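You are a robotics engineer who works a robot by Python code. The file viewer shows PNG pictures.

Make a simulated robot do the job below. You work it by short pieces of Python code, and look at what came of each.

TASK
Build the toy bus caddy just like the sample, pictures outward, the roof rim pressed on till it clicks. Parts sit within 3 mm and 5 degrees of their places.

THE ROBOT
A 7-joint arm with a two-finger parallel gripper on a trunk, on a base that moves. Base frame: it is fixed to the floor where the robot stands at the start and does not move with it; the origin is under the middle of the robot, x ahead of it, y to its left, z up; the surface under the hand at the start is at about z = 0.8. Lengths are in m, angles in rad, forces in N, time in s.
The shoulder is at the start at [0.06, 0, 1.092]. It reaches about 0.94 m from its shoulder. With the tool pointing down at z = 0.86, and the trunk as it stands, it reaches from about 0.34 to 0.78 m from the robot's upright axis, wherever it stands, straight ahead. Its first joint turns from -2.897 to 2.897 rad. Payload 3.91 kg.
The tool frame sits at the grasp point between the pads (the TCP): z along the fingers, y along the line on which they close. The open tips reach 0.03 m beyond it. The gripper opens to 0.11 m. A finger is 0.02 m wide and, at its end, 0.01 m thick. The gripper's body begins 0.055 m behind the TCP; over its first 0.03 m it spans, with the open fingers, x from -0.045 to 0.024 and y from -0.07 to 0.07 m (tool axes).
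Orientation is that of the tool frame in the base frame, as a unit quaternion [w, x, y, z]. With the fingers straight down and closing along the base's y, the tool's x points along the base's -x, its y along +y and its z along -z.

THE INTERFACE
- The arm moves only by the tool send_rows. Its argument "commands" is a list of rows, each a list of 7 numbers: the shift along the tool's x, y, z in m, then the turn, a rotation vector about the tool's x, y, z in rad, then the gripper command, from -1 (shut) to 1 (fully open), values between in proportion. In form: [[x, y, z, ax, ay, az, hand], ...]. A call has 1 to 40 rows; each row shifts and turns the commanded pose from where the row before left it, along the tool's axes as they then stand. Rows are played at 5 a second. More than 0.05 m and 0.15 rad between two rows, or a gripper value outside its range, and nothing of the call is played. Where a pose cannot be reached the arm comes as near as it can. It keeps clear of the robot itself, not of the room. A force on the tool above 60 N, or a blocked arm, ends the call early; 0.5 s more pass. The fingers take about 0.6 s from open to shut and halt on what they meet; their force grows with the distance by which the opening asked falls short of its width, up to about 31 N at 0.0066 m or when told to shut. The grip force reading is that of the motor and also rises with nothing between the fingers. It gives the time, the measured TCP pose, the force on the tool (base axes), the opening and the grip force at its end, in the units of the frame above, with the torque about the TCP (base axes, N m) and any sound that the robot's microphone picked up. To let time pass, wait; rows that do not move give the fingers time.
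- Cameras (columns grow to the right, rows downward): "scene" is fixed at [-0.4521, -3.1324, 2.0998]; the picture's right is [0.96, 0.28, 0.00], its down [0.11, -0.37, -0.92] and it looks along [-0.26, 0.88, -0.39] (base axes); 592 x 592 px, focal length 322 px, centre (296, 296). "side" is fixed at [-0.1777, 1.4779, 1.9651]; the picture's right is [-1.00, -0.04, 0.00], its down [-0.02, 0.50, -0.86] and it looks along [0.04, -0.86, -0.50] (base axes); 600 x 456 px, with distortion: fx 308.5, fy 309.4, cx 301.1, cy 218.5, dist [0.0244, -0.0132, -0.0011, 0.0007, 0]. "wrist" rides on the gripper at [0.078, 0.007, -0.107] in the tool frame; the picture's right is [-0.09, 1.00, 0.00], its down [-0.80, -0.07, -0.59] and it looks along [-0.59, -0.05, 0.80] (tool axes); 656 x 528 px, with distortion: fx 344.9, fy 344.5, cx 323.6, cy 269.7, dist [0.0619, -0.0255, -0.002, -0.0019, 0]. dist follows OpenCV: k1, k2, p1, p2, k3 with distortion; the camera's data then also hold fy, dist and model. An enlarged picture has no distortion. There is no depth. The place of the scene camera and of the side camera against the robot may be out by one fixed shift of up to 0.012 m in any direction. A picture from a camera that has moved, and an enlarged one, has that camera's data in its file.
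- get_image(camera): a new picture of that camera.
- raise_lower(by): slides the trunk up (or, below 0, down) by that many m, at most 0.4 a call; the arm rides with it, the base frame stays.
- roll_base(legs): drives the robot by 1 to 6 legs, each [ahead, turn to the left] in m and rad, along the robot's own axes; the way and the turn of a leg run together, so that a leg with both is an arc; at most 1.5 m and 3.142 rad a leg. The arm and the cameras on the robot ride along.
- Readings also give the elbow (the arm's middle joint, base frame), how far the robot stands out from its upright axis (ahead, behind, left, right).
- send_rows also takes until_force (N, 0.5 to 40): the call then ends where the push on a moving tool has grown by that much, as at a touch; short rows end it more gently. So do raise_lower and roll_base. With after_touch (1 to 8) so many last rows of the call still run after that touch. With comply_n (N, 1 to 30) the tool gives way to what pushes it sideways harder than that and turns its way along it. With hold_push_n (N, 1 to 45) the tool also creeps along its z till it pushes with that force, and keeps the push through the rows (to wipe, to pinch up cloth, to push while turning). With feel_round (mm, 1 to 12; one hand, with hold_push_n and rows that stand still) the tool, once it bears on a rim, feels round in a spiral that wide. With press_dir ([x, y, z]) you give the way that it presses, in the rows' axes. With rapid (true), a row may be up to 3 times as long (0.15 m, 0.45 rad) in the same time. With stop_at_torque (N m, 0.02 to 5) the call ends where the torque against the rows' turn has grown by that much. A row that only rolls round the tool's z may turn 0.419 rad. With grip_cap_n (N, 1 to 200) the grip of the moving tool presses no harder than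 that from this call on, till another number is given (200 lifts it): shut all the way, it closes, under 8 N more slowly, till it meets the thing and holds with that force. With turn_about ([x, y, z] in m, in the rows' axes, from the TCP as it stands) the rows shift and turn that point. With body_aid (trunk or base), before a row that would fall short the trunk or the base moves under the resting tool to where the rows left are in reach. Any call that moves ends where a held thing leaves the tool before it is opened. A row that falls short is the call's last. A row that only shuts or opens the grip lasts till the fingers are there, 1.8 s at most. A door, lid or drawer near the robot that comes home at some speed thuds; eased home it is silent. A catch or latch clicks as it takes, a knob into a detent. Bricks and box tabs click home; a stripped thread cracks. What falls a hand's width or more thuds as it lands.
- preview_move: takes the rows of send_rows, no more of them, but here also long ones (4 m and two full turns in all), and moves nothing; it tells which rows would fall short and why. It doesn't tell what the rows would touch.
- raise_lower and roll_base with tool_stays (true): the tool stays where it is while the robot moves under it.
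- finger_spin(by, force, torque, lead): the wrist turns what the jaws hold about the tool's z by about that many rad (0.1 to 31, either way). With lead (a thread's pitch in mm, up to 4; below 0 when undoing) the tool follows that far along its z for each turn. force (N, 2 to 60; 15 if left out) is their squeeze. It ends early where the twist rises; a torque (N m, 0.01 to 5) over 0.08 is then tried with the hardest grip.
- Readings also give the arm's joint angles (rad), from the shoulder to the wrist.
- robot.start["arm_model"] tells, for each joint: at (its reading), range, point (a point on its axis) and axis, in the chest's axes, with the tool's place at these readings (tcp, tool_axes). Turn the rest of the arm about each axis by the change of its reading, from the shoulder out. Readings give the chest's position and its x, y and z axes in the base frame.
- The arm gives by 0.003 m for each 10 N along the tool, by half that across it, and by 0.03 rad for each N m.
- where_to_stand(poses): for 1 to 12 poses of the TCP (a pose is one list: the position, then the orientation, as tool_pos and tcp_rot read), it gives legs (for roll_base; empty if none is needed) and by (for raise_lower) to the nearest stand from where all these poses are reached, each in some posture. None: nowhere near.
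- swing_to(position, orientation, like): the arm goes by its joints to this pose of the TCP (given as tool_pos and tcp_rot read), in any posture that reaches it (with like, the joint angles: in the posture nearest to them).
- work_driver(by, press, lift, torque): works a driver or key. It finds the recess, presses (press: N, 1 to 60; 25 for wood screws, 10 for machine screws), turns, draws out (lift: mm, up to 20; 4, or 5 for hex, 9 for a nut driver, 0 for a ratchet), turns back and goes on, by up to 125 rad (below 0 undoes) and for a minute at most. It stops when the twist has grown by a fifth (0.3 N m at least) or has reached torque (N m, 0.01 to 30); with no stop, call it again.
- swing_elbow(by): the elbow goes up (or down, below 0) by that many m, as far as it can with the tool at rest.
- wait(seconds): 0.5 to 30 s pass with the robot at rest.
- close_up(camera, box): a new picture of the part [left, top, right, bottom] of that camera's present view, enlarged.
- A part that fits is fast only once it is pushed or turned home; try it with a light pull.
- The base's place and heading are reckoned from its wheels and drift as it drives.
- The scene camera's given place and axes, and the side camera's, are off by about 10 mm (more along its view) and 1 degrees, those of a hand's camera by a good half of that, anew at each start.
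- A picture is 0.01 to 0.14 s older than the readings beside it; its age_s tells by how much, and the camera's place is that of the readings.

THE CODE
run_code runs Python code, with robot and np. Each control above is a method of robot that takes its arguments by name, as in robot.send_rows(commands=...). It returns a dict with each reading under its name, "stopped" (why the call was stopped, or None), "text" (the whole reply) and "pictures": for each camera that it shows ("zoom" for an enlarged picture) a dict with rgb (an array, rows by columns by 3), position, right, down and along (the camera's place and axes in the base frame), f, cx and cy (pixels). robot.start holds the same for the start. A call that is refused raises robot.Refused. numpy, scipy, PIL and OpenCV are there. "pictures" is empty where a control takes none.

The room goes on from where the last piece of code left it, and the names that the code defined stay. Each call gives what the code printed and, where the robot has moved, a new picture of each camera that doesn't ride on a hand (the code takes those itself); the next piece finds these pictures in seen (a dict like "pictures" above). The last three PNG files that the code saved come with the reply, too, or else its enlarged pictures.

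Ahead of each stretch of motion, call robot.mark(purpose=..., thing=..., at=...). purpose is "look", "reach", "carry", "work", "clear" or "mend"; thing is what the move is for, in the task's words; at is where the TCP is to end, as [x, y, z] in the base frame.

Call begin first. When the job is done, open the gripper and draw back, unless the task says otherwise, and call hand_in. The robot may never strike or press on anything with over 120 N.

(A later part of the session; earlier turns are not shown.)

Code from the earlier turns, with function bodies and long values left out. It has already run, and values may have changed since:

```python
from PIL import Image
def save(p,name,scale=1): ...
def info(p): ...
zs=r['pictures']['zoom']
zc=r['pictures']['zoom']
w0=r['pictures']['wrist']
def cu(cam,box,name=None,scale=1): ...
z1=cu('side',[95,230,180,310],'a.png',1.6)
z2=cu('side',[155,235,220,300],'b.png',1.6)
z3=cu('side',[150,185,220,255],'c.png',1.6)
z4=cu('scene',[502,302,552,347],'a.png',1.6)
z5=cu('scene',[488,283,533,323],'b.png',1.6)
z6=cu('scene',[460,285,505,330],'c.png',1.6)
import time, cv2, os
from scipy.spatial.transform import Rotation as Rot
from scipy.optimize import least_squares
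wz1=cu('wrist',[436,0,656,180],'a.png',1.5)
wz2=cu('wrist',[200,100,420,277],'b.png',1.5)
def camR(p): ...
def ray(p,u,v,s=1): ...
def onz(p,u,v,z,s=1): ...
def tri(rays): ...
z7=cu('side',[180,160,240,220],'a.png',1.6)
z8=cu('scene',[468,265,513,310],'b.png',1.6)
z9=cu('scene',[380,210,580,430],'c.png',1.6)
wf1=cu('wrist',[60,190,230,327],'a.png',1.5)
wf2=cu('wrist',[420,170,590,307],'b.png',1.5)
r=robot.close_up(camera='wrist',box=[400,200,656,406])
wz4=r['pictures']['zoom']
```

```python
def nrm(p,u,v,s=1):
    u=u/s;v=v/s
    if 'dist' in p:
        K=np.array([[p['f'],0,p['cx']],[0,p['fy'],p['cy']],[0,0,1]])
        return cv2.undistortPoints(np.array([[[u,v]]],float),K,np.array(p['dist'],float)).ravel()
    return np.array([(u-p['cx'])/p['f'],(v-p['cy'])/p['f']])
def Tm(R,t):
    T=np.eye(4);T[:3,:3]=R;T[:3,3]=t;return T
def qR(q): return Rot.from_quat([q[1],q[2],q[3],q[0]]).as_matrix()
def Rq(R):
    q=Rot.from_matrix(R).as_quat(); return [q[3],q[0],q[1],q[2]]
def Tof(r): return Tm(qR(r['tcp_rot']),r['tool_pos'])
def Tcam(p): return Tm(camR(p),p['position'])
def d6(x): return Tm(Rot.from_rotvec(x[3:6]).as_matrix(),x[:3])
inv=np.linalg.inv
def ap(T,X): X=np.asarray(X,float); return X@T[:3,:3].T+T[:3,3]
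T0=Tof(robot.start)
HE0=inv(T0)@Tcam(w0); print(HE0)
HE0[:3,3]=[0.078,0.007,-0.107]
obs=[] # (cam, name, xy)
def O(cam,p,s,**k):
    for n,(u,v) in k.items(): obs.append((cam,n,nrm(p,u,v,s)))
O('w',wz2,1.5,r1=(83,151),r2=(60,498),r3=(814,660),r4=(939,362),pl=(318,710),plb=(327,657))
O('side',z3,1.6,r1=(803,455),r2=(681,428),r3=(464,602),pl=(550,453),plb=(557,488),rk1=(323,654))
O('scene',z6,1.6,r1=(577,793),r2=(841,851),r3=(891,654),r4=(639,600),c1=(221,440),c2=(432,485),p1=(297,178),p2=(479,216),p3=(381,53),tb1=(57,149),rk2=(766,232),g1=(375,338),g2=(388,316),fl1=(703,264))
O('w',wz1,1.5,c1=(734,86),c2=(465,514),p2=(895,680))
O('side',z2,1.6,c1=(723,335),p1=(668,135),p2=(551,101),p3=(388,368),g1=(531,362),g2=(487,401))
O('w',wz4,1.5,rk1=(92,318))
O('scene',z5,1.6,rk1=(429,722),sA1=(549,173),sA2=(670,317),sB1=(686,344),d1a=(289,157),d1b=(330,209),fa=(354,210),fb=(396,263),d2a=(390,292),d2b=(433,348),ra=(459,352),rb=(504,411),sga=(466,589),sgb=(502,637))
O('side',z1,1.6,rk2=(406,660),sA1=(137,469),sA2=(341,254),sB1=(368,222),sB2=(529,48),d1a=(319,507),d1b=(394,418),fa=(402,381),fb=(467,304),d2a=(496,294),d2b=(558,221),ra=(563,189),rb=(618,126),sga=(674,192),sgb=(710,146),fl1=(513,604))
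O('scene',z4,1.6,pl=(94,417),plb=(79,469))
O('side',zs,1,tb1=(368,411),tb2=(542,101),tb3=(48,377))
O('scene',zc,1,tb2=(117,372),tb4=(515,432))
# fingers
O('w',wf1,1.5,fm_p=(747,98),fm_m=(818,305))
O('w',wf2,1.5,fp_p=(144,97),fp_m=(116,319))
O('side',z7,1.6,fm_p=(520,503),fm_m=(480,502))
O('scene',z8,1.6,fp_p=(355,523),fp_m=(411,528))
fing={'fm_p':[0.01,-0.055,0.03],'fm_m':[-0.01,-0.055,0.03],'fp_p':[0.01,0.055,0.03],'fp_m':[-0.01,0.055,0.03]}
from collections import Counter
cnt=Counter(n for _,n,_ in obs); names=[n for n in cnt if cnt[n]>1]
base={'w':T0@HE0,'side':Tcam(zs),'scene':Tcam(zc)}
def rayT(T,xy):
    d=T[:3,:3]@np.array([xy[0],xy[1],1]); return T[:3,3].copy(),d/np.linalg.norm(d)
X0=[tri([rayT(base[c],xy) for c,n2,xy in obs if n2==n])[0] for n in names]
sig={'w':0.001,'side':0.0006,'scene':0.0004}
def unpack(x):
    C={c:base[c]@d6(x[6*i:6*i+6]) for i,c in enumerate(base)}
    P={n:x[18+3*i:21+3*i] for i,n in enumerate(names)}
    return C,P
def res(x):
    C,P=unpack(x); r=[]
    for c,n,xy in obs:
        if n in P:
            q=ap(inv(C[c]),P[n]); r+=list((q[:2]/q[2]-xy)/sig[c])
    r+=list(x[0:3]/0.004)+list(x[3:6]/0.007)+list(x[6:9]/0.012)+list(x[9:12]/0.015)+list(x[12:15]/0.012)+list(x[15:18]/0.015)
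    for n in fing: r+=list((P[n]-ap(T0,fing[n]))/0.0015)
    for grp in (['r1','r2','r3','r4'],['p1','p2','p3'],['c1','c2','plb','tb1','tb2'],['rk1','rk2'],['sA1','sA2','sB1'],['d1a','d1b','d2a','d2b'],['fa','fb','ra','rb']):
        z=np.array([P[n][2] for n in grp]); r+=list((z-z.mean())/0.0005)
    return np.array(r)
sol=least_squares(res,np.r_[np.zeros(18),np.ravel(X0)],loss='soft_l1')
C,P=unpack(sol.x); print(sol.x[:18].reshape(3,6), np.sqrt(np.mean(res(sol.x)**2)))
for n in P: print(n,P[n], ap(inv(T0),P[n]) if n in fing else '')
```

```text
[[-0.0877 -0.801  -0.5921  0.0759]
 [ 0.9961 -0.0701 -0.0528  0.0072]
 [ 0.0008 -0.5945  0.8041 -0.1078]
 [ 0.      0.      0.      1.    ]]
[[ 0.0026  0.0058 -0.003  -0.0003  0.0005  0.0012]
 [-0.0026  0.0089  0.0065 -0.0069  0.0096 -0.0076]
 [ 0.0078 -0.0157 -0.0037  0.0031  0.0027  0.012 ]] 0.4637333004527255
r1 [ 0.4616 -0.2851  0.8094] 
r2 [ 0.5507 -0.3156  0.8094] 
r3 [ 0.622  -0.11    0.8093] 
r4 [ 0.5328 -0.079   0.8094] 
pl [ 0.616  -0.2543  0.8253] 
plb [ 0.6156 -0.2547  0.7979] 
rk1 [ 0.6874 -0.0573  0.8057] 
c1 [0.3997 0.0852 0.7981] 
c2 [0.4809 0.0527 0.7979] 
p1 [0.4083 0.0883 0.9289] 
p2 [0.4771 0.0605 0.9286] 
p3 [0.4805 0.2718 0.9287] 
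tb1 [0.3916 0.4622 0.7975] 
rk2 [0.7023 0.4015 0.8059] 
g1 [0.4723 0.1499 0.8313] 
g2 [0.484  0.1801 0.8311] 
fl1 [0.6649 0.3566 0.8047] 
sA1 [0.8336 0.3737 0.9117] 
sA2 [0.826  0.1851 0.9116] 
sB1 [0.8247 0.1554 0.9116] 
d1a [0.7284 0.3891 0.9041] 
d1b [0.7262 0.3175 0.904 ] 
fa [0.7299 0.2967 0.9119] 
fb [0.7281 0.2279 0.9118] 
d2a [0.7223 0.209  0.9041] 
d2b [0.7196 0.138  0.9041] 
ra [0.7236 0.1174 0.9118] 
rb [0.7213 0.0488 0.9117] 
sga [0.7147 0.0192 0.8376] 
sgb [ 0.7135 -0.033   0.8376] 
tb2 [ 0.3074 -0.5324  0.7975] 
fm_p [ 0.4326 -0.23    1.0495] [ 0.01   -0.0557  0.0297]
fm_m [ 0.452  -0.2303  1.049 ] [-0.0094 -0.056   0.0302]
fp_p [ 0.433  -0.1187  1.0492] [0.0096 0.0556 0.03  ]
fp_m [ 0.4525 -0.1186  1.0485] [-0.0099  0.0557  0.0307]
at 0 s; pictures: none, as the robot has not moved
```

```python
def gz(T,p,u,v,z,s=1):
    o,d=rayT(T,nrm(p,u,v,s)); return o+d*(z-o[2])/d[2]
print('floor',[gz(C['side'],z1,u,v,0.804,1.6) for u,v in [(513,604),(824,618),(780,697),(462,684),(615,647),(672,650)]])
print('axle2',[gz(C['side'],z3,u,v,0.816,1.6) for u,v in [(223,585),(194,507)]])
print('axle1',[gz(C['w'],wz1,u,v,0.816,1.5) for u,v in [(320,240),(153,718),(226,232),(413,248)]])
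print('sB2',gz(C['side'],z1,529,48,0.9116,1.6))
def tri2(a,b): return tri([rayT(C['side'],nrm(*a)),rayT(C['scene'],nrm(*b))])
print('shelf', gz(C['side'],zs,533,250,0.932), gz(C['side'],zs,568,147,0.932), gz(C['scene'],z9,343,388,0.932,1.6), gz(C['scene'],z9,338,420,0.85,1.6))
def Rd(psi,lean=0):
    p=np.radians(psi); x=-np.array([np.cos(p),np.sin(p),0]); z=np.array([0,0,-1.]); R=np.stack([x,np.cross(z,x),z],1)
    return R@Rot.from_rotvec([0,np.radians(lean),0]).as_matrix()
def pose(x,y,z,psi,lean=0): return [x,y,z]+[float(a) for a in Rq(Rd(psi,lean))]
ps=[pose(0.83,0.27,0.91,87.7),pose(0.83,0.27,1.05,87.7),pose(0.82,0.06,0.91,-92.3),pose(0.444,0.18,0.93,68.5),pose(0.444,0.18,1.05,68.5),pose(0.443,0.074,0.93,-21.5),pose(0.443,0.074,1.05,-21.5),pose(0.48,0.0,0.835,-10),pose(0.78,-0.17,0.835,90),pose(0.57,0.39,0.83,0),pose(0.54,-0.2,0.83,71),pose(0.46,0.11,0.85,-21.5)]
print(robot.where_to_stand(poses=ps))
```

```text
floor [array([0.666 , 0.3556, 0.804 ]), array([0.4894, 0.3576, 0.804 ]), array([0.4905, 0.416 , 0.804 ]), array([0.6648, 0.4152, 0.804 ]), array([0.5949, 0.3846, 0.804 ]), array([0.5629, 0.3853, 0.804 ])]
axle2 [array([ 0.77  , -0.1101,  0.816 ]), array([ 0.8252, -0.1939,  0.816 ])]
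axle1 [array([ 0.4178, -0.0019,  0.816 ]), array([ 0.5176, -0.0208,  0.816 ]), array([ 0.4146, -0.0216,  0.816 ]), array([0.421 , 0.0177, 0.816 ])]
sB2 [ 0.8184 -0.0342  0.9116]
shelf [0.1672 0.2175 0.932 ] [ 0.1628 -0.1135  0.932 ] [ 0.1582 -0.1486  0.932 ] [ 0.1639 -0.131   0.85  ]
{'stopped': None, 'text': 'legs: None\nby: None', 'legs': None, 'by': None, 'pictures': {}}
at 0 s; pictures: scene, side
```

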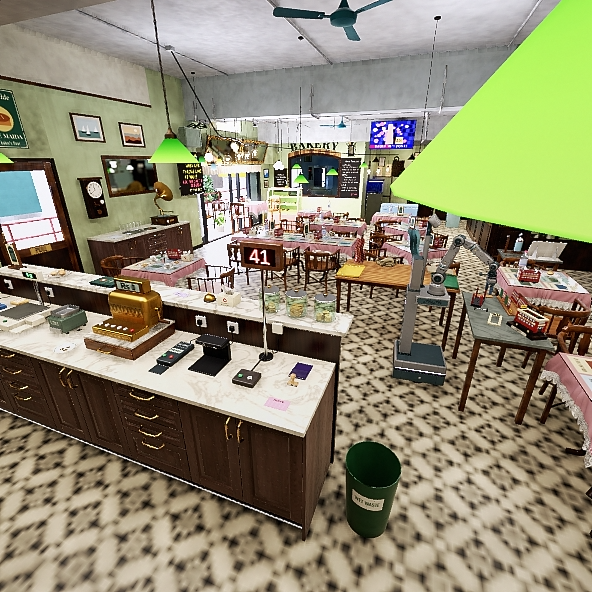

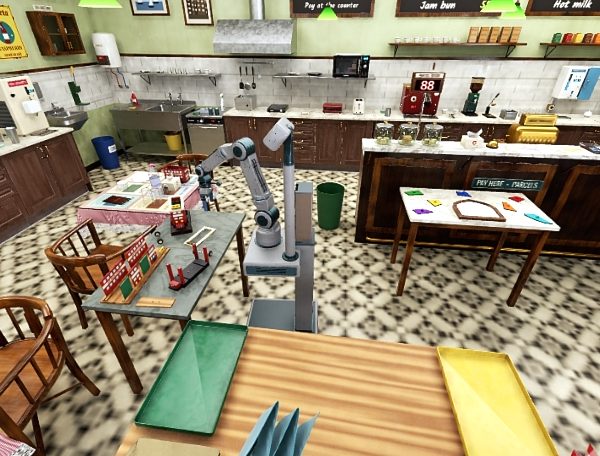

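```python
def row(Ta,Tb,g):
    D=inv(Ta)@Tb; return [float(a) for a in list(D[:3,3])+list(Rot.from_matrix(D[:3,:3]).as_rotvec())+[g]]
def TP(x,y,z,psi,lean=0): return Tm(Rd(psi,lean),[x,y,z])
def pv(Ts,Tc=None):
    Tc=T0 if Tc is None else Tc; rows=[]
    for T in Ts: rows.append(row(Tc,T,1)); Tc=T
    return robot.preview_move(commands=rows)['text']
for x,z in [(0.34,0.85),(0.32,0.85),(0.30,0.85),(0.32,0.93),(0.30,0.93),(0.28,0.93),(0.34,1.06),(0.30,1.06),(0.26,1.06),(0.78,0.92),(0.79,0.92),(0.77,1.06),(0.78,1.06)]:
    print(x,z,pv([TP(x,0,z,0)]))
```

```text
0.34 0.85 every row is in reach
0.32 0.85 would fall short: row 1 (row 1: joint 4 at its end (1 is at the shoulder); short by 0.055 m and 0.0 rad; the last pose is in reach with the trunk moved by -0.15 m; with body_aid the robot looks for a place from which the rows are in reach)
0.3 0.85 would fall short: row 1 (row 1: joint 4 at its end (1 is at the shoulder); short by 0.087 m and 0.0 rad; the last pose is in reach with the trunk moved by -0.2 m; with body_aid the robot looks for a place from which the rows are in reach)
0.32 0.93 would fall short: row 1 (row 1: joint 4 at its end (1 is at the shoulder); short by 0.033 m and 0.0 rad; the last pose is in reach with the trunk moved by -0.1 m; with body_aid the robot looks for a place from which the rows are in reach)
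0.3 0.93 would fall short: row 1 (row 1: joint 4 at its end (1 is at the shoulder); short by 0.058 m and 0.0 rad; the last pose is in reach with the trunk moved by -0.15 m; with body_aid the robot looks for a place from which the rows are in reach)
0.28 0.93 would fall short: row 1 (row 1: joint 4 at its end (1 is at the shoulder); short by 0.08 m and 0.0 rad; the last pose is in reach with the trunk moved by -0.15 m; with body_aid the robot looks for a place from which the rows are in reach)
0.34 1.06 every row is in reach
0.3 1.06 every row is in reach
0.26 1.06 would fall short: row 1 (row 1: joint 4 at its end (1 is at the shoulder); short by 0.031 m and 0.0 rad; the last pose is in reach with the trunk moved by -0.05 m; with body_aid the robot looks for a place from which the rows are in reach)
0.78 0.92 every row is in reach
0.79 0.92 every row is in reach
0.77 1.06 every row is in reach
0.78 1.06 would fall short: row 1 (row 1: the arm is stretched; short by 0.008 m and 0.0 rad; the last pose is in reach with the trunk moved by 0.05 m; with body_aid the robot looks for a place from which the rows are in reach)
at 0 s; pictures: scene, side
```

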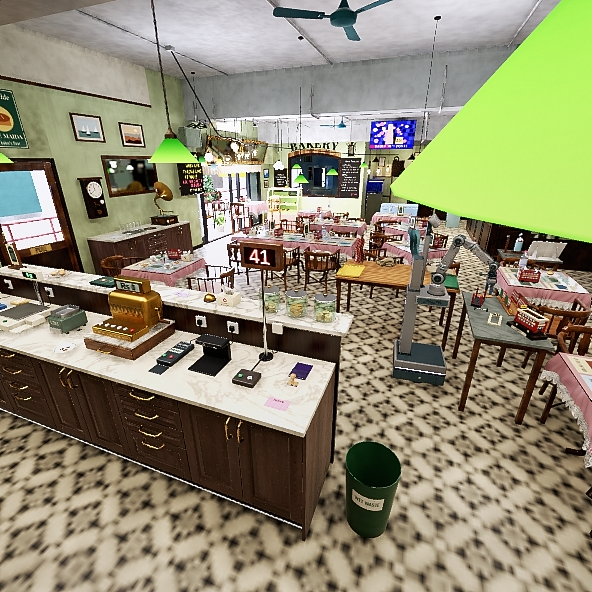

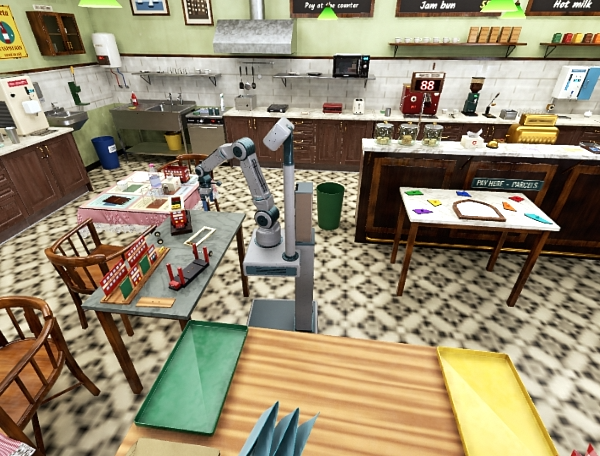

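```python
MF=1000.; MW,MH=1900,1000; MCX,MCY=940.,775.
def mosaic():
    acc=np.zeros((MH,MW,3),np.float32); wt=np.zeros((MH,MW),np.float32); p=None
    for v0 in (0,160):
        for u0 in (0,213,426):
            p=cu('wrist',[u0,v0,u0+230,v0+185]); s=MF/p['f']; h,w=p['rgb'].shape[:2]
            A=np.array([[s,0,MCX-s*p['cx']+0.5*s-0.5],[0,s,MCY-s*p['cy']+0.5*s-0.5]])
            m=np.minimum.outer(np.minimum(np.arange(h),np.arange(h)[::-1]),np.minimum(np.arange(w),np.arange(w)[::-1])).clip(0,30).astype(np.float32)
            mm=cv2.warpAffine(m,A,(MW,MH)); acc+=cv2.warpAffine(p['rgb'].astype(np.float32),A,(MW,MH),flags=cv2.INTER_CUBIC,borderMode=cv2.BORDER_REPLICATE)*mm[...,None]; wt+=mm
    q=dict(p); q.update(rgb=(acc/np.maximum(wt,1e-6)[...,None]).clip(0,255).astype(np.uint8),f=MF,cx=MCX,cy=MCY,valid=wt>1); return q
ST=[]
def station(r,tag=''):
    m=mosaic(); ST.append(dict(r={k:v for k,v in r.items() if k!='pictures'},T=Tof(r),m=m,tag=tag,cmd=None if 'Tcmd' not in globals() else Tcmd.copy())); return m
def brief(r): print({k:r.get(k) for k in ('stopped','t','tool_pos','tcp_rot','contact_force','torque','grip_width','gripper_force')}, [l for l in r['text'].split('\n') if any(w in l.lower() for w in('sound','click','thud','mean','short'))])
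m=station(robot.start,'start')
robot.mark(purpose='reach',thing='first axle',at=[0.548,-0.174,1.079])
last=robot.roll_base(legs=[[0.105,0]]); print(last['text'])
m=station(last,'rolled'); save(m,'a.png',0.7); print(inv(Tof(last))@Tcam(m))
```

```text
t: 1.4
tool_pos: [0.5488, -0.1747, 1.0795]
tcp_rot: [0.0, 0.0, 1.0, 0.0]
contact_force: [-0.4, -0.5, 0.2]
torque: [0.05, 0.02, -0.02]
grip_width: 0.1098
gripper_force: 0.1
joint angles: [0.326, 0.204, -0.115, 1.984, 0.028, 0.955, -0.456]
elbow: [0.269, -0.0398, 1.4553]
trunk travel left (down, up): [-0.537, 0.073]
robot x, y, heading: [0.1054, -0.0024, -0.001]
stands out: [0.5, 0.25, 0.258, 0.258]
chest position: [0.1054, -0.0003, 1.0905]
chest axes: [[1.0, -0.0004, -0.0006], [0.0004, 1.0, 0.0], [0.0006, 0.0, 1.0]]
[[-0.0883 -0.8006 -0.5927  0.0771]
 [ 0.9961 -0.0705 -0.0532  0.007 ]
 [ 0.0008 -0.5951  0.8037 -0.1072]
 [ 0.      0.      0.      1.    ]]
at 1 s; pictures: scene, side, a.png
```

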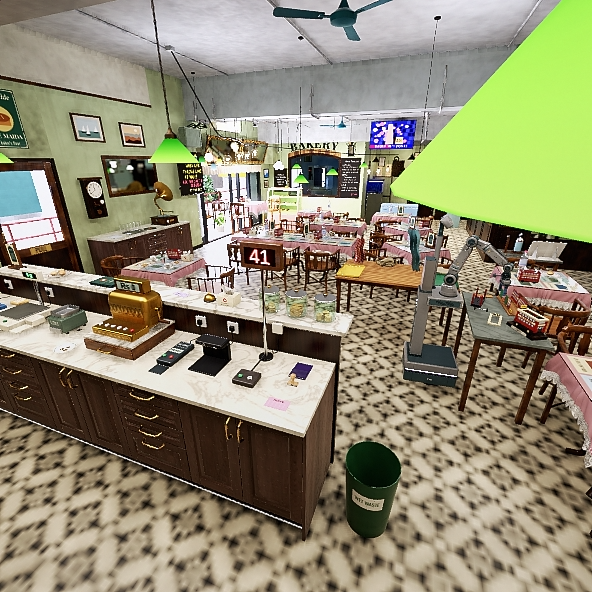

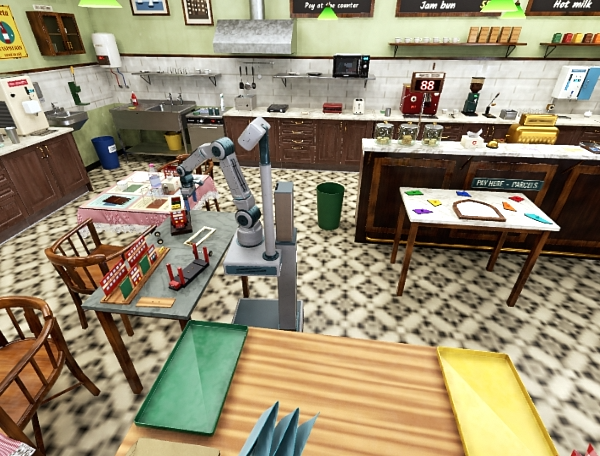

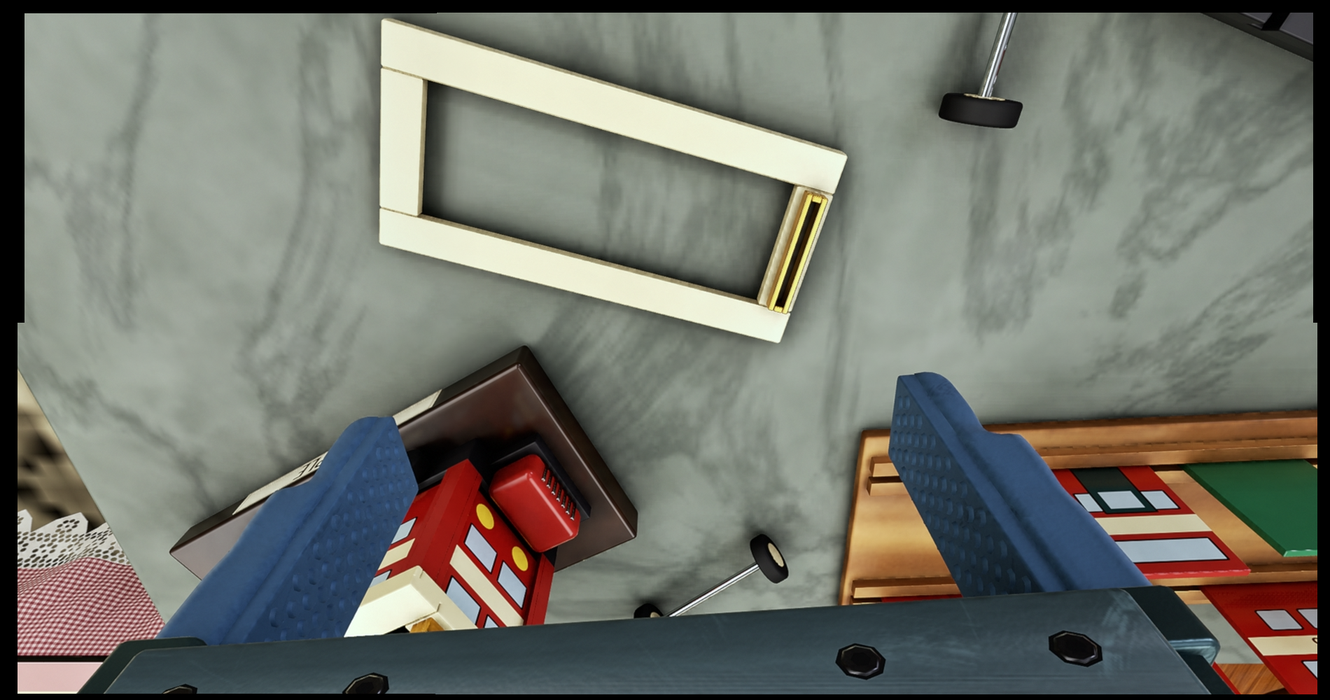

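```python
from scipy.interpolate import PchipInterpolator
Tcmd=Tof(last); Wcur=np.array(list(Tcmd[:3,3])+[0.,0.,0.11])
def gcmd(w): return float(np.clip(w/0.055-1,-1,1))
def path(wps,W0=None,vmax=0.04,wmax=0.135,blend=0.04):
    # wps: [x,y,z,psi,lean,width]; straight legs with rounded corners, eased at both ends
    Wp=np.array([Wcur if W0 is None else W0]+[list(w) for w in wps],float); pts=[Wp[0]]
    for i in range(1,len(Wp)-1):
        a,b,c=Wp[i-1:i+2]; la=np.linalg.norm((b-a)[:3])+1e-9; lc=np.linalg.norm((c-b)[:3])+1e-9
        p0=b+(a-b)*min(0.5,blend/la); p2=b+(c-b)*min(0.5,blend/lc)
        for t in np.linspace(0,1,12): pts.append((1-t)**2*p0+2*t*(1-t)*b+t*t*p2)
    pts.append(Wp[-1]); pts=np.array(pts); d=np.diff(pts,axis=0)
    c=np.maximum(np.linalg.norm(d[:,:3],axis=1)/vmax,np.radians(np.hypot(d[:,3],d[:,4]))/wmax)+1e-9; s=np.r_[0,np.cumsum(c)]
    n=1
    while True:
        k=np.arange(n); v=np.minimum(1,np.minimum((k+1)*0.4,(n-k)*0.35))
        if v.sum()>=s[-1]: break
        n+=1
    ss=np.cumsum(v)/v.sum()*s[-1]
    return np.stack([np.interp(ss,s,pts[:,j]) for j in range(6)],1)
def torows(Ws,Tc=None):
    Tc=Tcmd if Tc is None else Tc; rows=[]
    for w in Ws:
        T=TP(*w[:5]); rows.append(row(Tc,T,gcmd(w[5]))); Tc=T
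    return rows,Tc
def ypl(T):
    R=T[:3,:3]; psi=np.degrees(np.arctan2(R[1,1],R[0,1]))-90; e=np.degrees(Rot.from_matrix(Rd(psi).T@R).as_rotvec()); return np.array([(psi+180)%360-180,e[1],e[0]])
def go(wps,dry=False,vmax=0.04,blend=0.04,hold=0,**kw):
    global Tcmd,Wcur,last
    Ws=path(wps,vmax=vmax,blend=blend); Ws=np.vstack([Ws]+[Ws[-1:]]*hold); rows,Te=torows(Ws)
    pr=robot.preview_move(commands=rows)['text']
    if dry or 'every row' not in pr: print('NOT MOVED',len(rows),pr); return None
    last=robot.send_rows(commands=rows,**kw)
    if last['stopped']:
        Tm_=Tof(last); a=ypl(Tm_); psi=a[0]+360*round((Ws[-1][3]-a[0])/360); Wcur=np.r_[Tm_[:3,3],psi,a[1],Ws[-1][5]]; Tcmd=TP(*Wcur[:5]); print(last['text'])
    else: Tcmd=Te; Wcur=Ws[-1].copy()
    brief(last); print('rows',len(rows),'err mm',(np.array(last['tool_pos'])-Te[:3,3])*1000,'ypl',ypl(Tof(last)),last['joint angles'],last['trunk travel left (down, up)'])
    return last
robot.mark(purpose='reach',thing='first axle',at=[0.5176,-0.0208,0.855])
go([[0.5176,-0.0208,1.06,79.3,0,0.11]])
m=station(last,'over axle1'); save(m,'a.png',0.7); print(inv(Tof(last))@Tcam(m))
```

```text
{'stopped': None, 't': 4.4, 'tool_pos': [0.5166, -0.0216, 1.0606], 'tcp_rot': [0.0, -0.639, 0.769, -0.001], 'contact_force': [0.4, 0.4, 0.8], 'torque': [0.01, 0.01, -0.01], 'grip_width': 0.1098, 'gripper_force': 0.1} []
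rows 13 err mm [-1.  -0.8  0.6] ypl [79.4498  0.0732  0.0881] [0.199, 0.072, 0.145, 2.22, -0.017, 0.85, -1.429] [-0.537, 0.073]
[[-0.0881 -0.8016 -0.5913  0.0772]
 [ 0.9961 -0.0702 -0.0533  0.0064]
 [ 0.0012 -0.5937  0.8047 -0.1088]
 [ 0.      0.      0.      1.    ]]
at 4 s; pictures: scene, side, a.png
```

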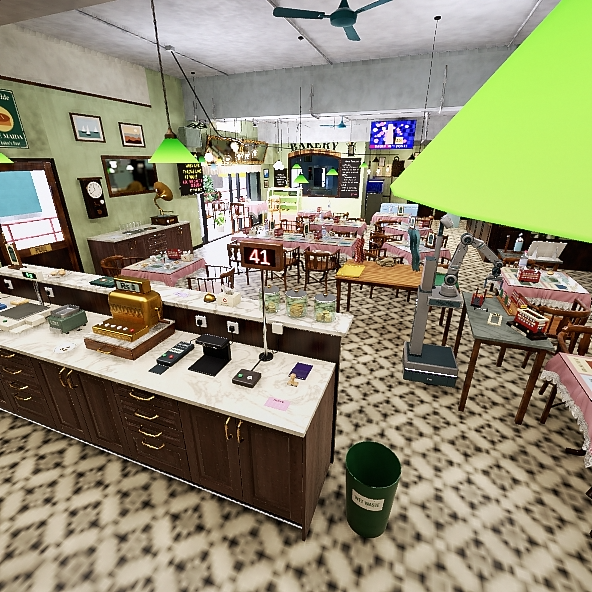

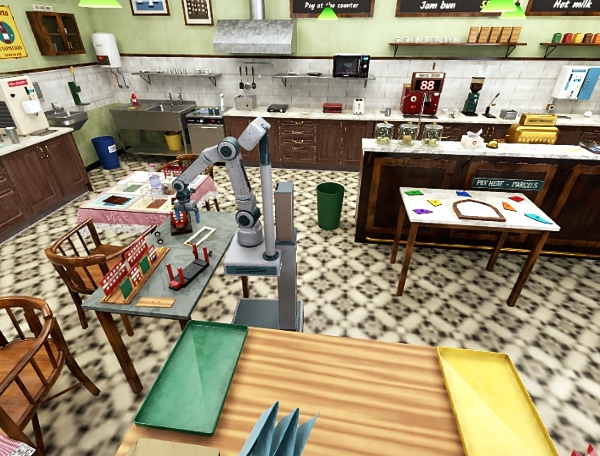

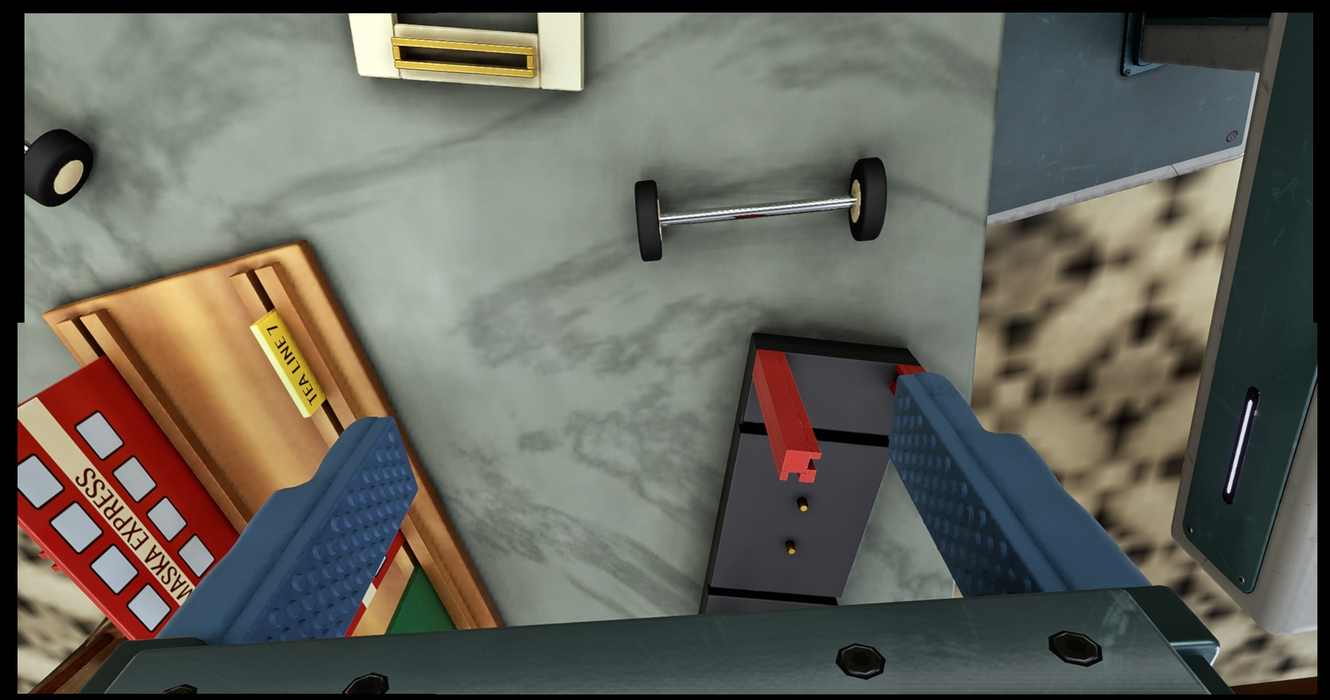

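```python
Kw=np.array([[344.9,0,323.6],[0,344.5,269.7],[0,0,1]]); Dw=np.array([0.0619,-0.0255,-0.002,-0.0019,0])
def wzoom(xy,zoom=6,name=None,s=1.5):
    uv=cv2.projectPoints(np.array([[xy[0],xy[1],1.]]),np.zeros(3),np.zeros(3),Kw,Dw)[0].ravel()
    w=int(np.ceil(656/zoom));h=int(np.ceil(528/zoom)); l=int(np.clip(uv[0]-w/2,0,656-w)); t=int(np.clip(uv[1]-h/2,0,528-h))
    return cu('wrist',[l,t,l+w,t+h],name,s)
def mz(u,v,zoom=6,name=None): return wzoom(nrm(ST[-1]['m'],u,v,0.7),zoom,name)
a2=mz(820,405,6,'a.png'); b2=mz(790,540,6,'b.png'); c2=mz(760,210,4.2,'c.png')
```

```text
at 4 s; pictures: a.png, b.png, c.png
```

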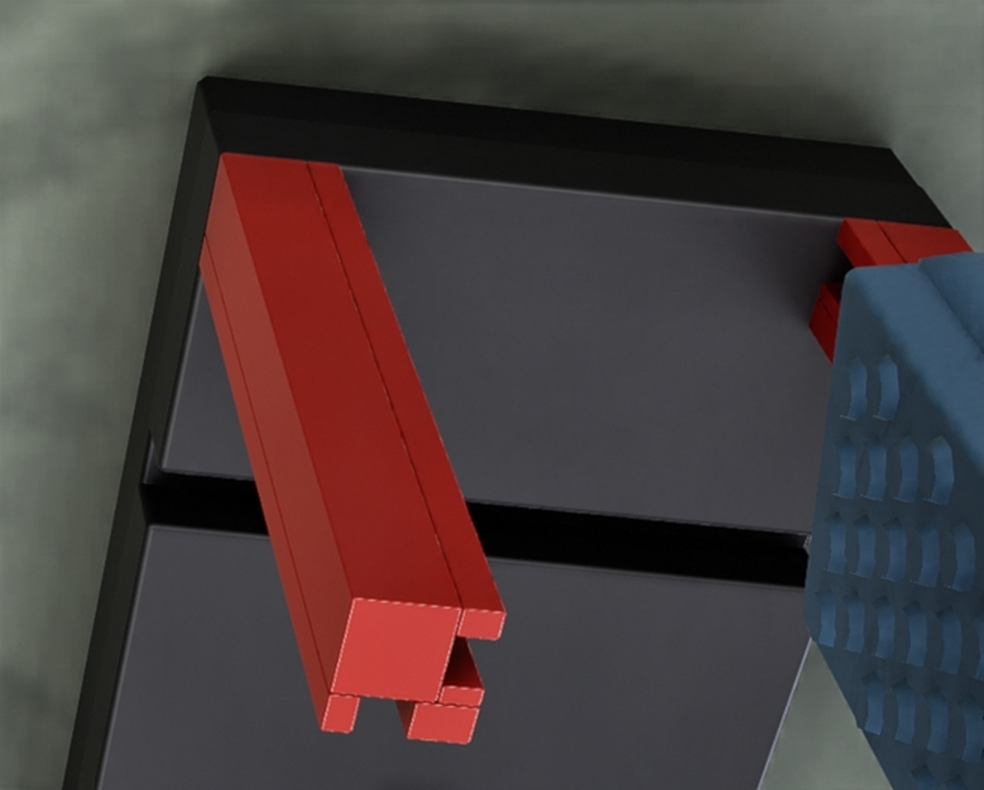

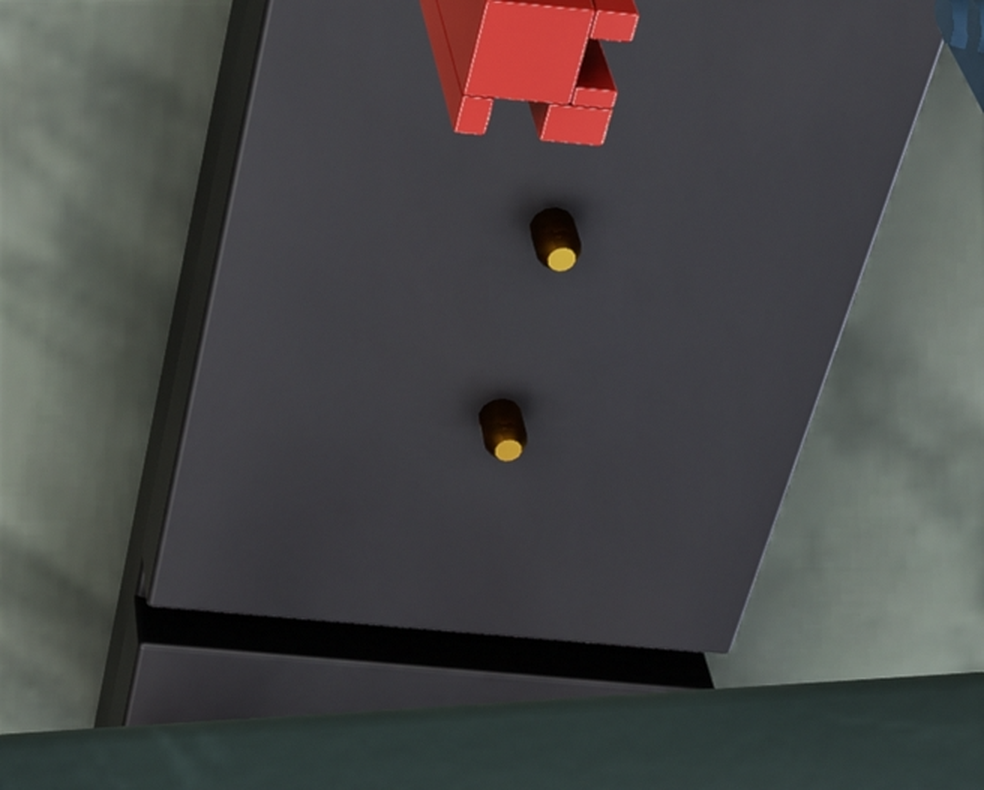

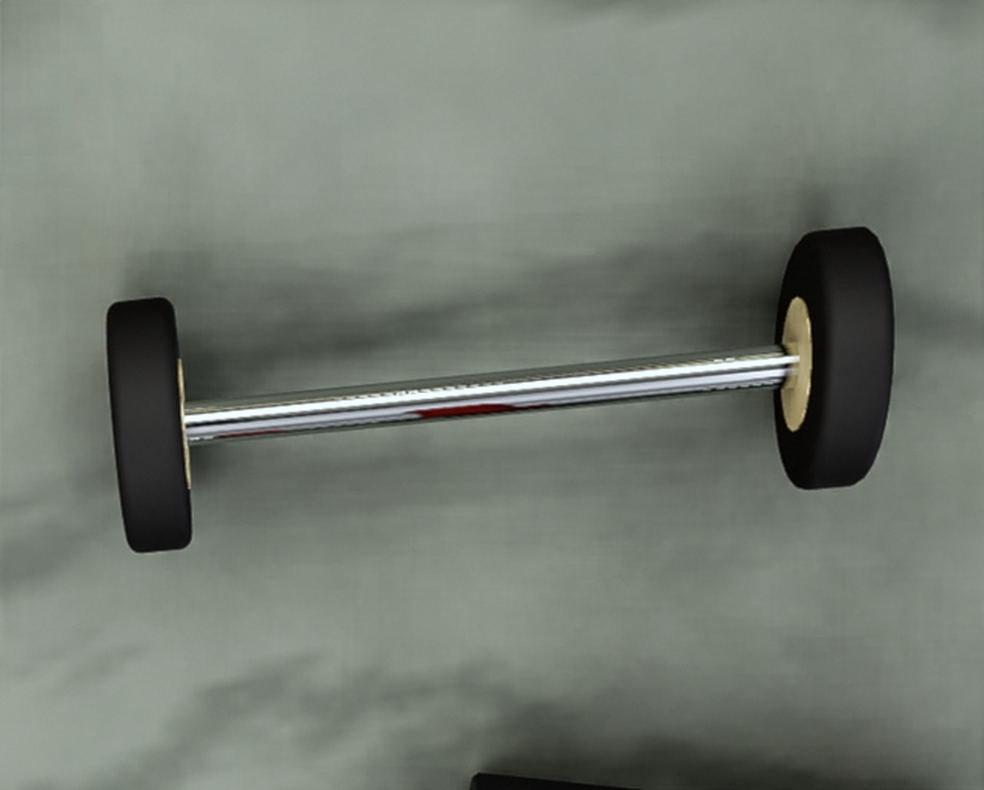

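```python
HE=HE0@d6(sol.x[:6]); ZT=0.798
for s_ in ST: s_['Tc']=s_['T']@HE
OX0,OY0,ORES=0.28,-0.56,0.0005; ONX,ONY=1300,2100
gx,gy=np.meshgrid(OX0+ORES*np.arange(ONX),OY0+ORES*np.arange(ONY))
def proj(Tc,p,X):
    q=ap(inv(Tc),X); return np.stack([q[...,0]/q[...,2]*p['f']+p['cx'],q[...,1]/q[...,2]*p['f']+p['cy']],-1)
def tabmask(m):
    f=cv2.GaussianBlur(m['rgb'].astype(np.float32),(0,0),1.5); R,G,B=f[...,0],f[...,1],f[...,2]
    k=(G>75)&(G<215)&(R/G.clip(1)>0.86)&(R/G.clip(1)<0.995)&(B/G.clip(1)>0.84)&(B/G.clip(1)<0.99)&m['valid']
    vv,uu=np.mgrid[:MH,:MW]; k&=vv<(925-uu*0.062)
    return cv2.erode(k.astype(np.uint8),np.ones((11,11),np.uint8))
def ortho(s_):
    m=s_['m']
    if 'mask' not in s_: s_['mask']=tabmask(m)
    X=np.stack([gx,gy,np.full_like(gx,ZT)],-1); q=ap(inv(s_['Tc']),X); zz=q[...,2].clip(1e-3)
    mx=(q[...,0]/zz*MF+MCX-0.5).astype(np.float32); my=(q[...,1]/zz*MF+MCY-0.5).astype(np.float32)
    g=np.log(cv2.GaussianBlur(m['rgb'].astype(np.float32).mean(2),(0,0),1.0)+5)
    k=cv2.remap(s_['mask'],mx,my,cv2.INTER_NEAREST).astype(np.float32)*(q[...,2]>0.02); o=cv2.remap(g,mx,my,cv2.INTER_LINEAR)*k
    hp=(cv2.GaussianBlur(o,(0,0),1.2)/cv2.GaussianBlur(k,(0,0),1.2).clip(1e-3)-cv2.GaussianBlur(o,(0,0),6)/cv2.GaussianBlur(k,(0,0),6).clip(1e-3))*k
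    s_['o']=hp.astype(np.float32); s_['ok']=k.astype(np.uint8); s_['oT']=s_['Tc'].copy(); s_['oz']=ZT
MATCH={}
def match(i,j,R=10,H=32,step=32):
    a,b=ST[i],ST[j]; ka=cv2.erode(a['ok']&b['ok'],np.ones((2*H+5,2*H+5),np.uint8)); out=[]
    for y in range(H+R,ONY-H-R,step):
        for x in range(H+R,ONX-H-R,step):
            if not ka[y,x]: continue
            t=a['o'][y-H:y+H+1,x-H:x+H+1]
            if t.std()<0.006: continue
            c=cv2.matchTemplate(b['o'][y-H-R:y+H+R+1,x-H-R:x+H+R+1],t,cv2.TM_CCOEFF_NORMED); _,mv,_,(u,v)=cv2.minMaxLoc(c)
            if mv<0.75 or u in(0,2*R) or v in(0,2*R): continue
            g=np.array([c[v,u+1]-c[v,u-1],c[v+1,u]-c[v-1,u]])/2; hxy=(c[v+1,u+1]+c[v-1,u-1]-c[v+1,u-1]-c[v-1,u+1])/4
            Hs=np.array([[c[v,u+1]+c[v,u-1]-2*mv,hxy],[hxy,c[v+1,u]+c[v-1,u]-2*mv]])
            if np.linalg.eigvalsh(Hs).max()>-0.015: continue
            d=-np.linalg.solve(Hs,g)+[u-R,v-R]
            qa=ap(inv(a['oT']),[OX0+x*ORES,OY0+y*ORES,a['oz']]); qb=ap(inv(b['oT']),[OX0+(x+d[0])*ORES,OY0+(y+d[1])*ORES,b['oz']])
            out.append(np.r_[qa[:2]/qa[2],qb[:2]/qb[2],d*ORES*1000,mv])
    out=np.array(out).reshape(-1,7); 
    if len(out)>=3: MATCH[(i,j)]=out
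    else: MATCH.pop((i,j),None)
    return out
for s_ in ST: ortho(s_)
for i,j in [(0,1),(0,2),(1,2)]:
    o=match(i,j,R=16); print(i,j,len(o),np.median(o[:,4:],0),o[:,4:].std(0))
im=np.stack([(s_['o']*2500+128).clip(0,255) for s_ in ST],-1).astype(np.uint8); Image.fromarray(im[:1600]).resize((780,960)).save('a.png')
```

```text
0 1 74 [0.6546 0.0023 0.986 ] [0.3183 0.704  0.0232]
0 2 55 [ 0.1133 -2.004   0.9816] [0.3079 0.1513 0.0454]
1 2 84 [-0.3823 -2.3113  0.9809] [0.3331 0.3548 0.0202]
at 4 s; pictures: a.png
```

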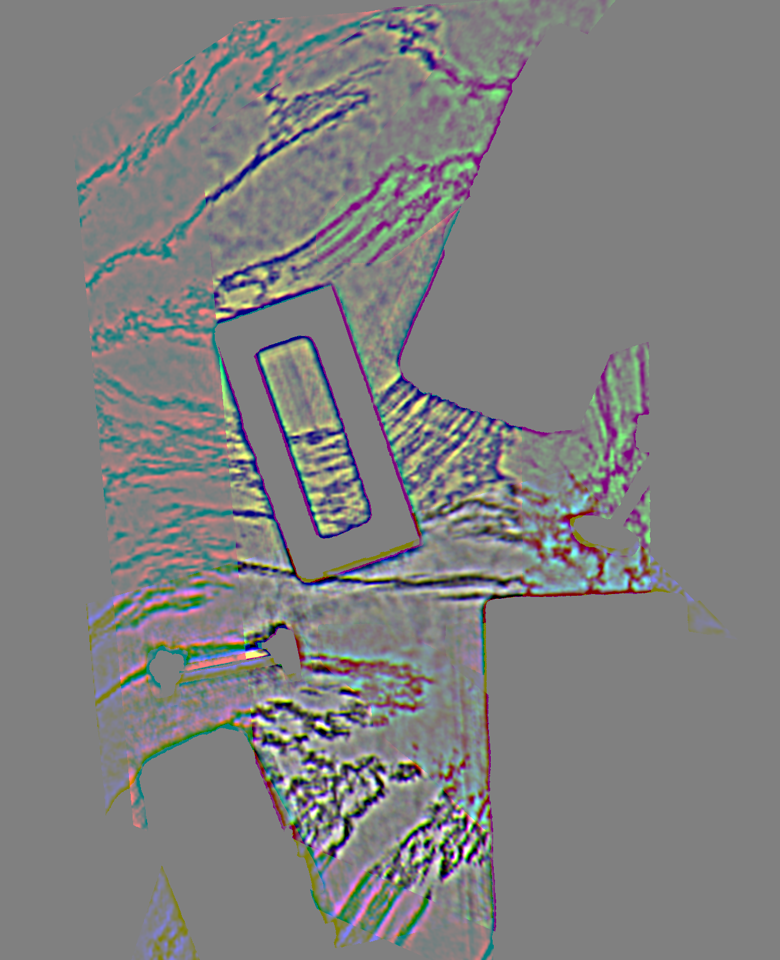

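```python
OB={}  # name -> list of (cam id, xy)
def O(cam,p,s,**k):
    for n,(u,v) in k.items():
        OB[n]=[o for o in OB.get(n,[]) if o[0]!=cam]+[(cam,nrm(p,u,v,s))]
FT={}
for c,n,xy in obs:
    if n in fing:
        if c=='w': FT[n]=xy
    else: OB.setdefault(n,[]).append((0 if c=='w' else c,xy))
O(2,a2,1.5,c2=(203,77),c1=(891,149),p2=(413,670),qa=(353,598),qb=(505,611),qc=(470,744),qd=(321,731),qe=(224,153),qf=(339,164),qg=(848,220))
O(0,wz1,1.5,qa=(833,711),qb=(893,631),qc=(961,656),qd=(896,733),qe=(518,542),qf=(560,481),qg=(766,170))
O(2,b2,1.5,g1=(561,259),g2=(508,450))
O(1,ST[1]['m'],0.7,r1=(382,19),r2=(380,244),r3=(779,343),r4=(847,155))
O(2,ST[2]['m'],0.7,r3=(359,76),r4=(583,91))
FC={'side':C['side'],'scene':C['scene']}
def camT(c): return FC[c] if isinstance(c,str) else ST[c]['Tc']
def wtri(ol,get):
    A=np.zeros((3,3));b=np.zeros(3)
    for c,xy in ol:
        o,d=rayT(get(c),xy); w={'side':1/1.0,'scene':1/1.5}.get(c,1/0.25)**2; M=(np.eye(3)-np.outer(d,d))*w; A+=M;b+=M@o
    return np.linalg.solve(A,b)
def PT(n): return wtri(OB[n],camT)
def planept(T,xy,z):
    d=np.c_[xy,np.ones(len(xy))]@T[:3,:3].T; return T[:2,3]+d[:,:2]*((z-T[2,3])/d[:,2])[:,None]
HEn=HE0.copy(); EXTRA=[]
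def BA(verbose=True):
    global HE,ZT
    n=len(ST); nm=[k for k in OB if len(OB[k])>1]
    def un(x):
        he=HEn@d6(x[:6]); Cs={i:ST[i]['T']@d6(x[19+6*i:25+6*i])@he for i in range(n)}
        Cs['side']=base['side']@d6(x[7:13]); Cs['scene']=base['scene']@d6(x[13:19]); return he,0.798+x[6],Cs
    def rs(x,parts=False):
        he,zt,Cs=un(x); a=[((planept(Cs[i],M[:,:2],zt)-planept(Cs[j],M[:,2:4],zt))/0.00015).ravel() for (i,j),M in MATCH.items()]
        b=[]
        for k in nm:
            X=wtri(OB[k],Cs.get)
            for c,xy in OB[k]:
                q=(X-Cs[c][:3,3])@Cs[c][:3,:3]; b.append((q[:2]/q[2]-xy)/{'side':0.0006,'scene':0.0004}.get(c,0.0008))
        f=[]
        for k,xy in FT.items():
            X=np.array(fing[k])*[0.98,1,1]; q=ap(inv(he),X); f.append((q[:2]/q[2]-xy)/0.002)
        pr=[x[:3]/0.006,x[3:6]/0.009,x[7:10]/0.012,x[10:13]/0.015,x[13:16]/0.012,x[16:19]/0.015]
        for i in range(n): pr.append(x[19+6*i:25+6*i]/(np.array([.002,.002,.0004,.001,.001,.003]) if i==0 else np.array([.0004]*3+[.001]*3)))
        for e in EXTRA: pr.append(np.atleast_1d(e(he,zt,Cs)))
        L=[np.concatenate(t) for t in (a,b,f,pr)]
        return L if parts else np.concatenate(L)
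    x0=np.zeros(19+6*n); k=min(len(x0),len(BA.x)); x0[:k]=BA.x[:k]
    s=least_squares(rs,x0,loss='soft_l1',x_scale=0.001,max_nfev=25); BA.x=s.x; HE,ZT,Cs=un(s.x)
    for i in range(n): ST[i]['Tc']=Cs[i]
    FC['side']=Cs['side'];FC['scene']=Cs['scene']
    if verbose:
        sd=np.sqrt(np.diag(inv(s.jac.T@s.jac)))
        print('rms',[round(float(np.sqrt(np.mean(t**2))),2) for t in rs(s.x,True)],'HE',HE[:3,3],s.x[3:6],'ZT',round(ZT,4),'sd',sd[:7]*1000); print(s.x[19:].reshape(-1,6)[-8:]*1000)
BA.x=np.zeros(0)
BA()
for k in ['qa','qb','qc','qd','qe','qf','qg','c1','c2','g1','g2','p1','p2','p3','r1','r2','r3','r4']: print(k,PT(k))
```

```text
rms [0.38, 0.54, 0.82, 0.54] HE [ 0.075   0.0094 -0.1108] [-0.0068  0.001  -0.0014] ZT 0.7973 sd [0.3157 0.2784 0.4977 0.9694 1.8078 2.2054 1.8863]
[[ 0.4498 -0.1225 -0.1755 -0.1017 -0.9041 -0.4732]
 [ 0.4011  0.3243  0.211  -0.2651  0.3324 -0.5314]
 [ 0.2064 -0.6317 -0.0294  0.4801  0.4703  0.5446]]
qa [0.482  0.051  0.9281]
qb [0.4691 0.0564 0.9271]
qc [0.4741 0.069  0.9278]
qd [0.4871 0.0641 0.9277]
qe [0.4818 0.0513 0.8228]
qf [0.4692 0.0559 0.8237]
qg [0.4132 0.0777 0.825 ]
c1 [0.401  0.0835 0.7974]
c2 [0.4817 0.051  0.7989]
g1 [0.474  0.1503 0.8303]
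g2 [0.4858 0.1803 0.8301]
p1 [0.4093 0.0881 0.928 ]
p2 [0.4779 0.0605 0.9268]
p3 [0.4812 0.2721 0.9278]
r1 [ 0.4637 -0.2852  0.8089]
r2 [ 0.5543 -0.3166  0.8074]
r3 [ 0.625  -0.1098  0.8078]
r4 [ 0.5335 -0.0792  0.81  ]
at 4 s; pictures: none, as the robot has not moved
```

```python
Tc2=ST[2]['Tc']; Tc0=ST[0]['Tc']
for zz in (0.8165,):
    A=[gz(Tc2,c2,u,v,zz,1.5) for u,v in [(141,299),(161,551),(840,229),(829,488),(186,403),(189,445),(790,343),(793,385),(796,297),(794,431)]]
    for a in A: print(a)
    print('w1',(A[0]+A[1])/2,np.linalg.norm(A[0]-A[1]),'w2',(A[2]+A[3])/2,np.linalg.norm(A[2]-A[3]))
    B=[gz(Tc0,wz1,u,v,zz,1.5) for u,v in [(231,229),(409,250),(81,704),(225,735),(305,273),(165,690)]]
    print('from0 w2',(B[0]+B[1])/2,'w1',(B[2]+B[3])/2,B[4],B[5])
print('outer face',gz(Tc2,c2,113,440,0.832,1.5),gz(Tc2,c2,107,320,0.8165,1.5),gz(Tc2,c2,175,315,0.8165,1.5))
def Tz(x,y,z,a): return Tm(Rot.from_euler('z',a,degrees=True).as_matrix(),[x,y,z])
g=(PT('g1')+PT('g2'))/2; CH=Tz(g[0],g[1],ZT,68.4)
def inch(X): return ap(inv(CH),X)*1000
for n,(p,u,v,z) in dict(sl1=(a2,162,469,.822),sl2=(a2,149,525,.822),sl3=(a2,810,534,.822),sl4=(a2,804,587,.822),f1=(b2,147,604,.822),f2=(b2,141,643,.822),f3=(b2,729,653,.822),f4=(b2,714,688,.822),le=(b2,943,45,.822),qe=(a2,224,153,.822),qf=(a2,339,164,.822),qg=(a2,848,220,.822),qh=(a2,959,231,.822),
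   qa=(a2,353,598,.9275),qb=(a2,505,611,.9275),qc=(a2,470,744,.9275),qd=(a2,321,731,.9275),e1=(a2,499,640,.9275),e2=(a2,484,689,.9275),e3=(a2,456,636,.9275),s1=(a2,350,733,.9275),s2=(a2,407,739,.9275),s3=(a2,359,697,.9275),c1=(a2,891,149,ZT),c2=(a2,203,77,ZT)).items(): print(n,inch(gz(Tc2,p,u,v,z,1.5)).round(1))
zz1=cu('side',[160,250,215,292],'a.png',1.6); zz1['rgb']=(255*(zz1['rgb']/255.)**0.55).astype(np.uint8); save(zz1,'a.png',1.6)
zz2=cu('scene',[506,318,540,343]); zz2['rgb']=(255*(zz2['rgb']/255.)**0.55).astype(np.uint8); save(zz2,'b.png',1.6)
```

```text
[ 0.5161 -0.0388  0.8165]
[ 0.5229 -0.0039  0.8165]
[ 0.4168 -0.0206  0.8165]
[0.4217 0.0145 0.8165]
[ 0.5135 -0.0235  0.8165]
[ 0.5146 -0.0177  0.8165]
[ 0.4253 -0.0075  0.8165]
[ 0.4255 -0.0017  0.8165]
[ 0.4238 -0.0135  0.8165]
[0.426  0.0048 0.8165]
w1 [ 0.5195 -0.0213  0.8165] 0.03548000914544559 w2 [ 0.4193 -0.0031  0.8165] 0.0354348429801603
from0 w2 [ 0.4189 -0.0033  0.8165] w1 [ 0.519  -0.0215  0.8165] [ 0.4248 -0.0052  0.8165] [ 0.5117 -0.0198  0.8165]
outer face [ 0.5241 -0.0246  0.832 ] [ 0.5217 -0.0374  0.8165] [ 0.5119 -0.0354  0.8165]
sl1 [-64.3 -43.6  24.7]
sl2 [-56.4 -43.8  24.7]
sl3 [-64.1  39.   24.7]
sl4 [-56.7  40.6  24.7]
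f1 [ 56.  -44.   24.7]
f2 [ 63.6 -43.8  24.7]
f3 [56.1 43.8 24.7]
f4 [63.1 43.4 24.7]
le [-48.7  44.   24.7]
qe [-105.1  -43.7   24.7]
qf [-105.2  -30.1   24.7]
qg [-104.9   30.9   24.7]
qh [-105.    44.4   24.7]
qa [-105.3  -44.   130.2]
qb [-105.5  -30.2  130.2]
qc [-91.5 -30.  130.2]
qd [-91.4 -43.9 130.2]
e1 [-102.5  -30.   130.2]
e2 [-97.4 -30.1 130.2]
e3 [-102.5  -33.9  130.2]
s1 [-91.5 -41.2 130.2]
s2 [-91.4 -35.8 130.2]
s3 [-95.3 -41.2 130.2]
c1 [-105.3   43.2    0. ]
c2 [-105.1  -43.5    0. ]
at 4 s; pictures: a.png, b.png
```

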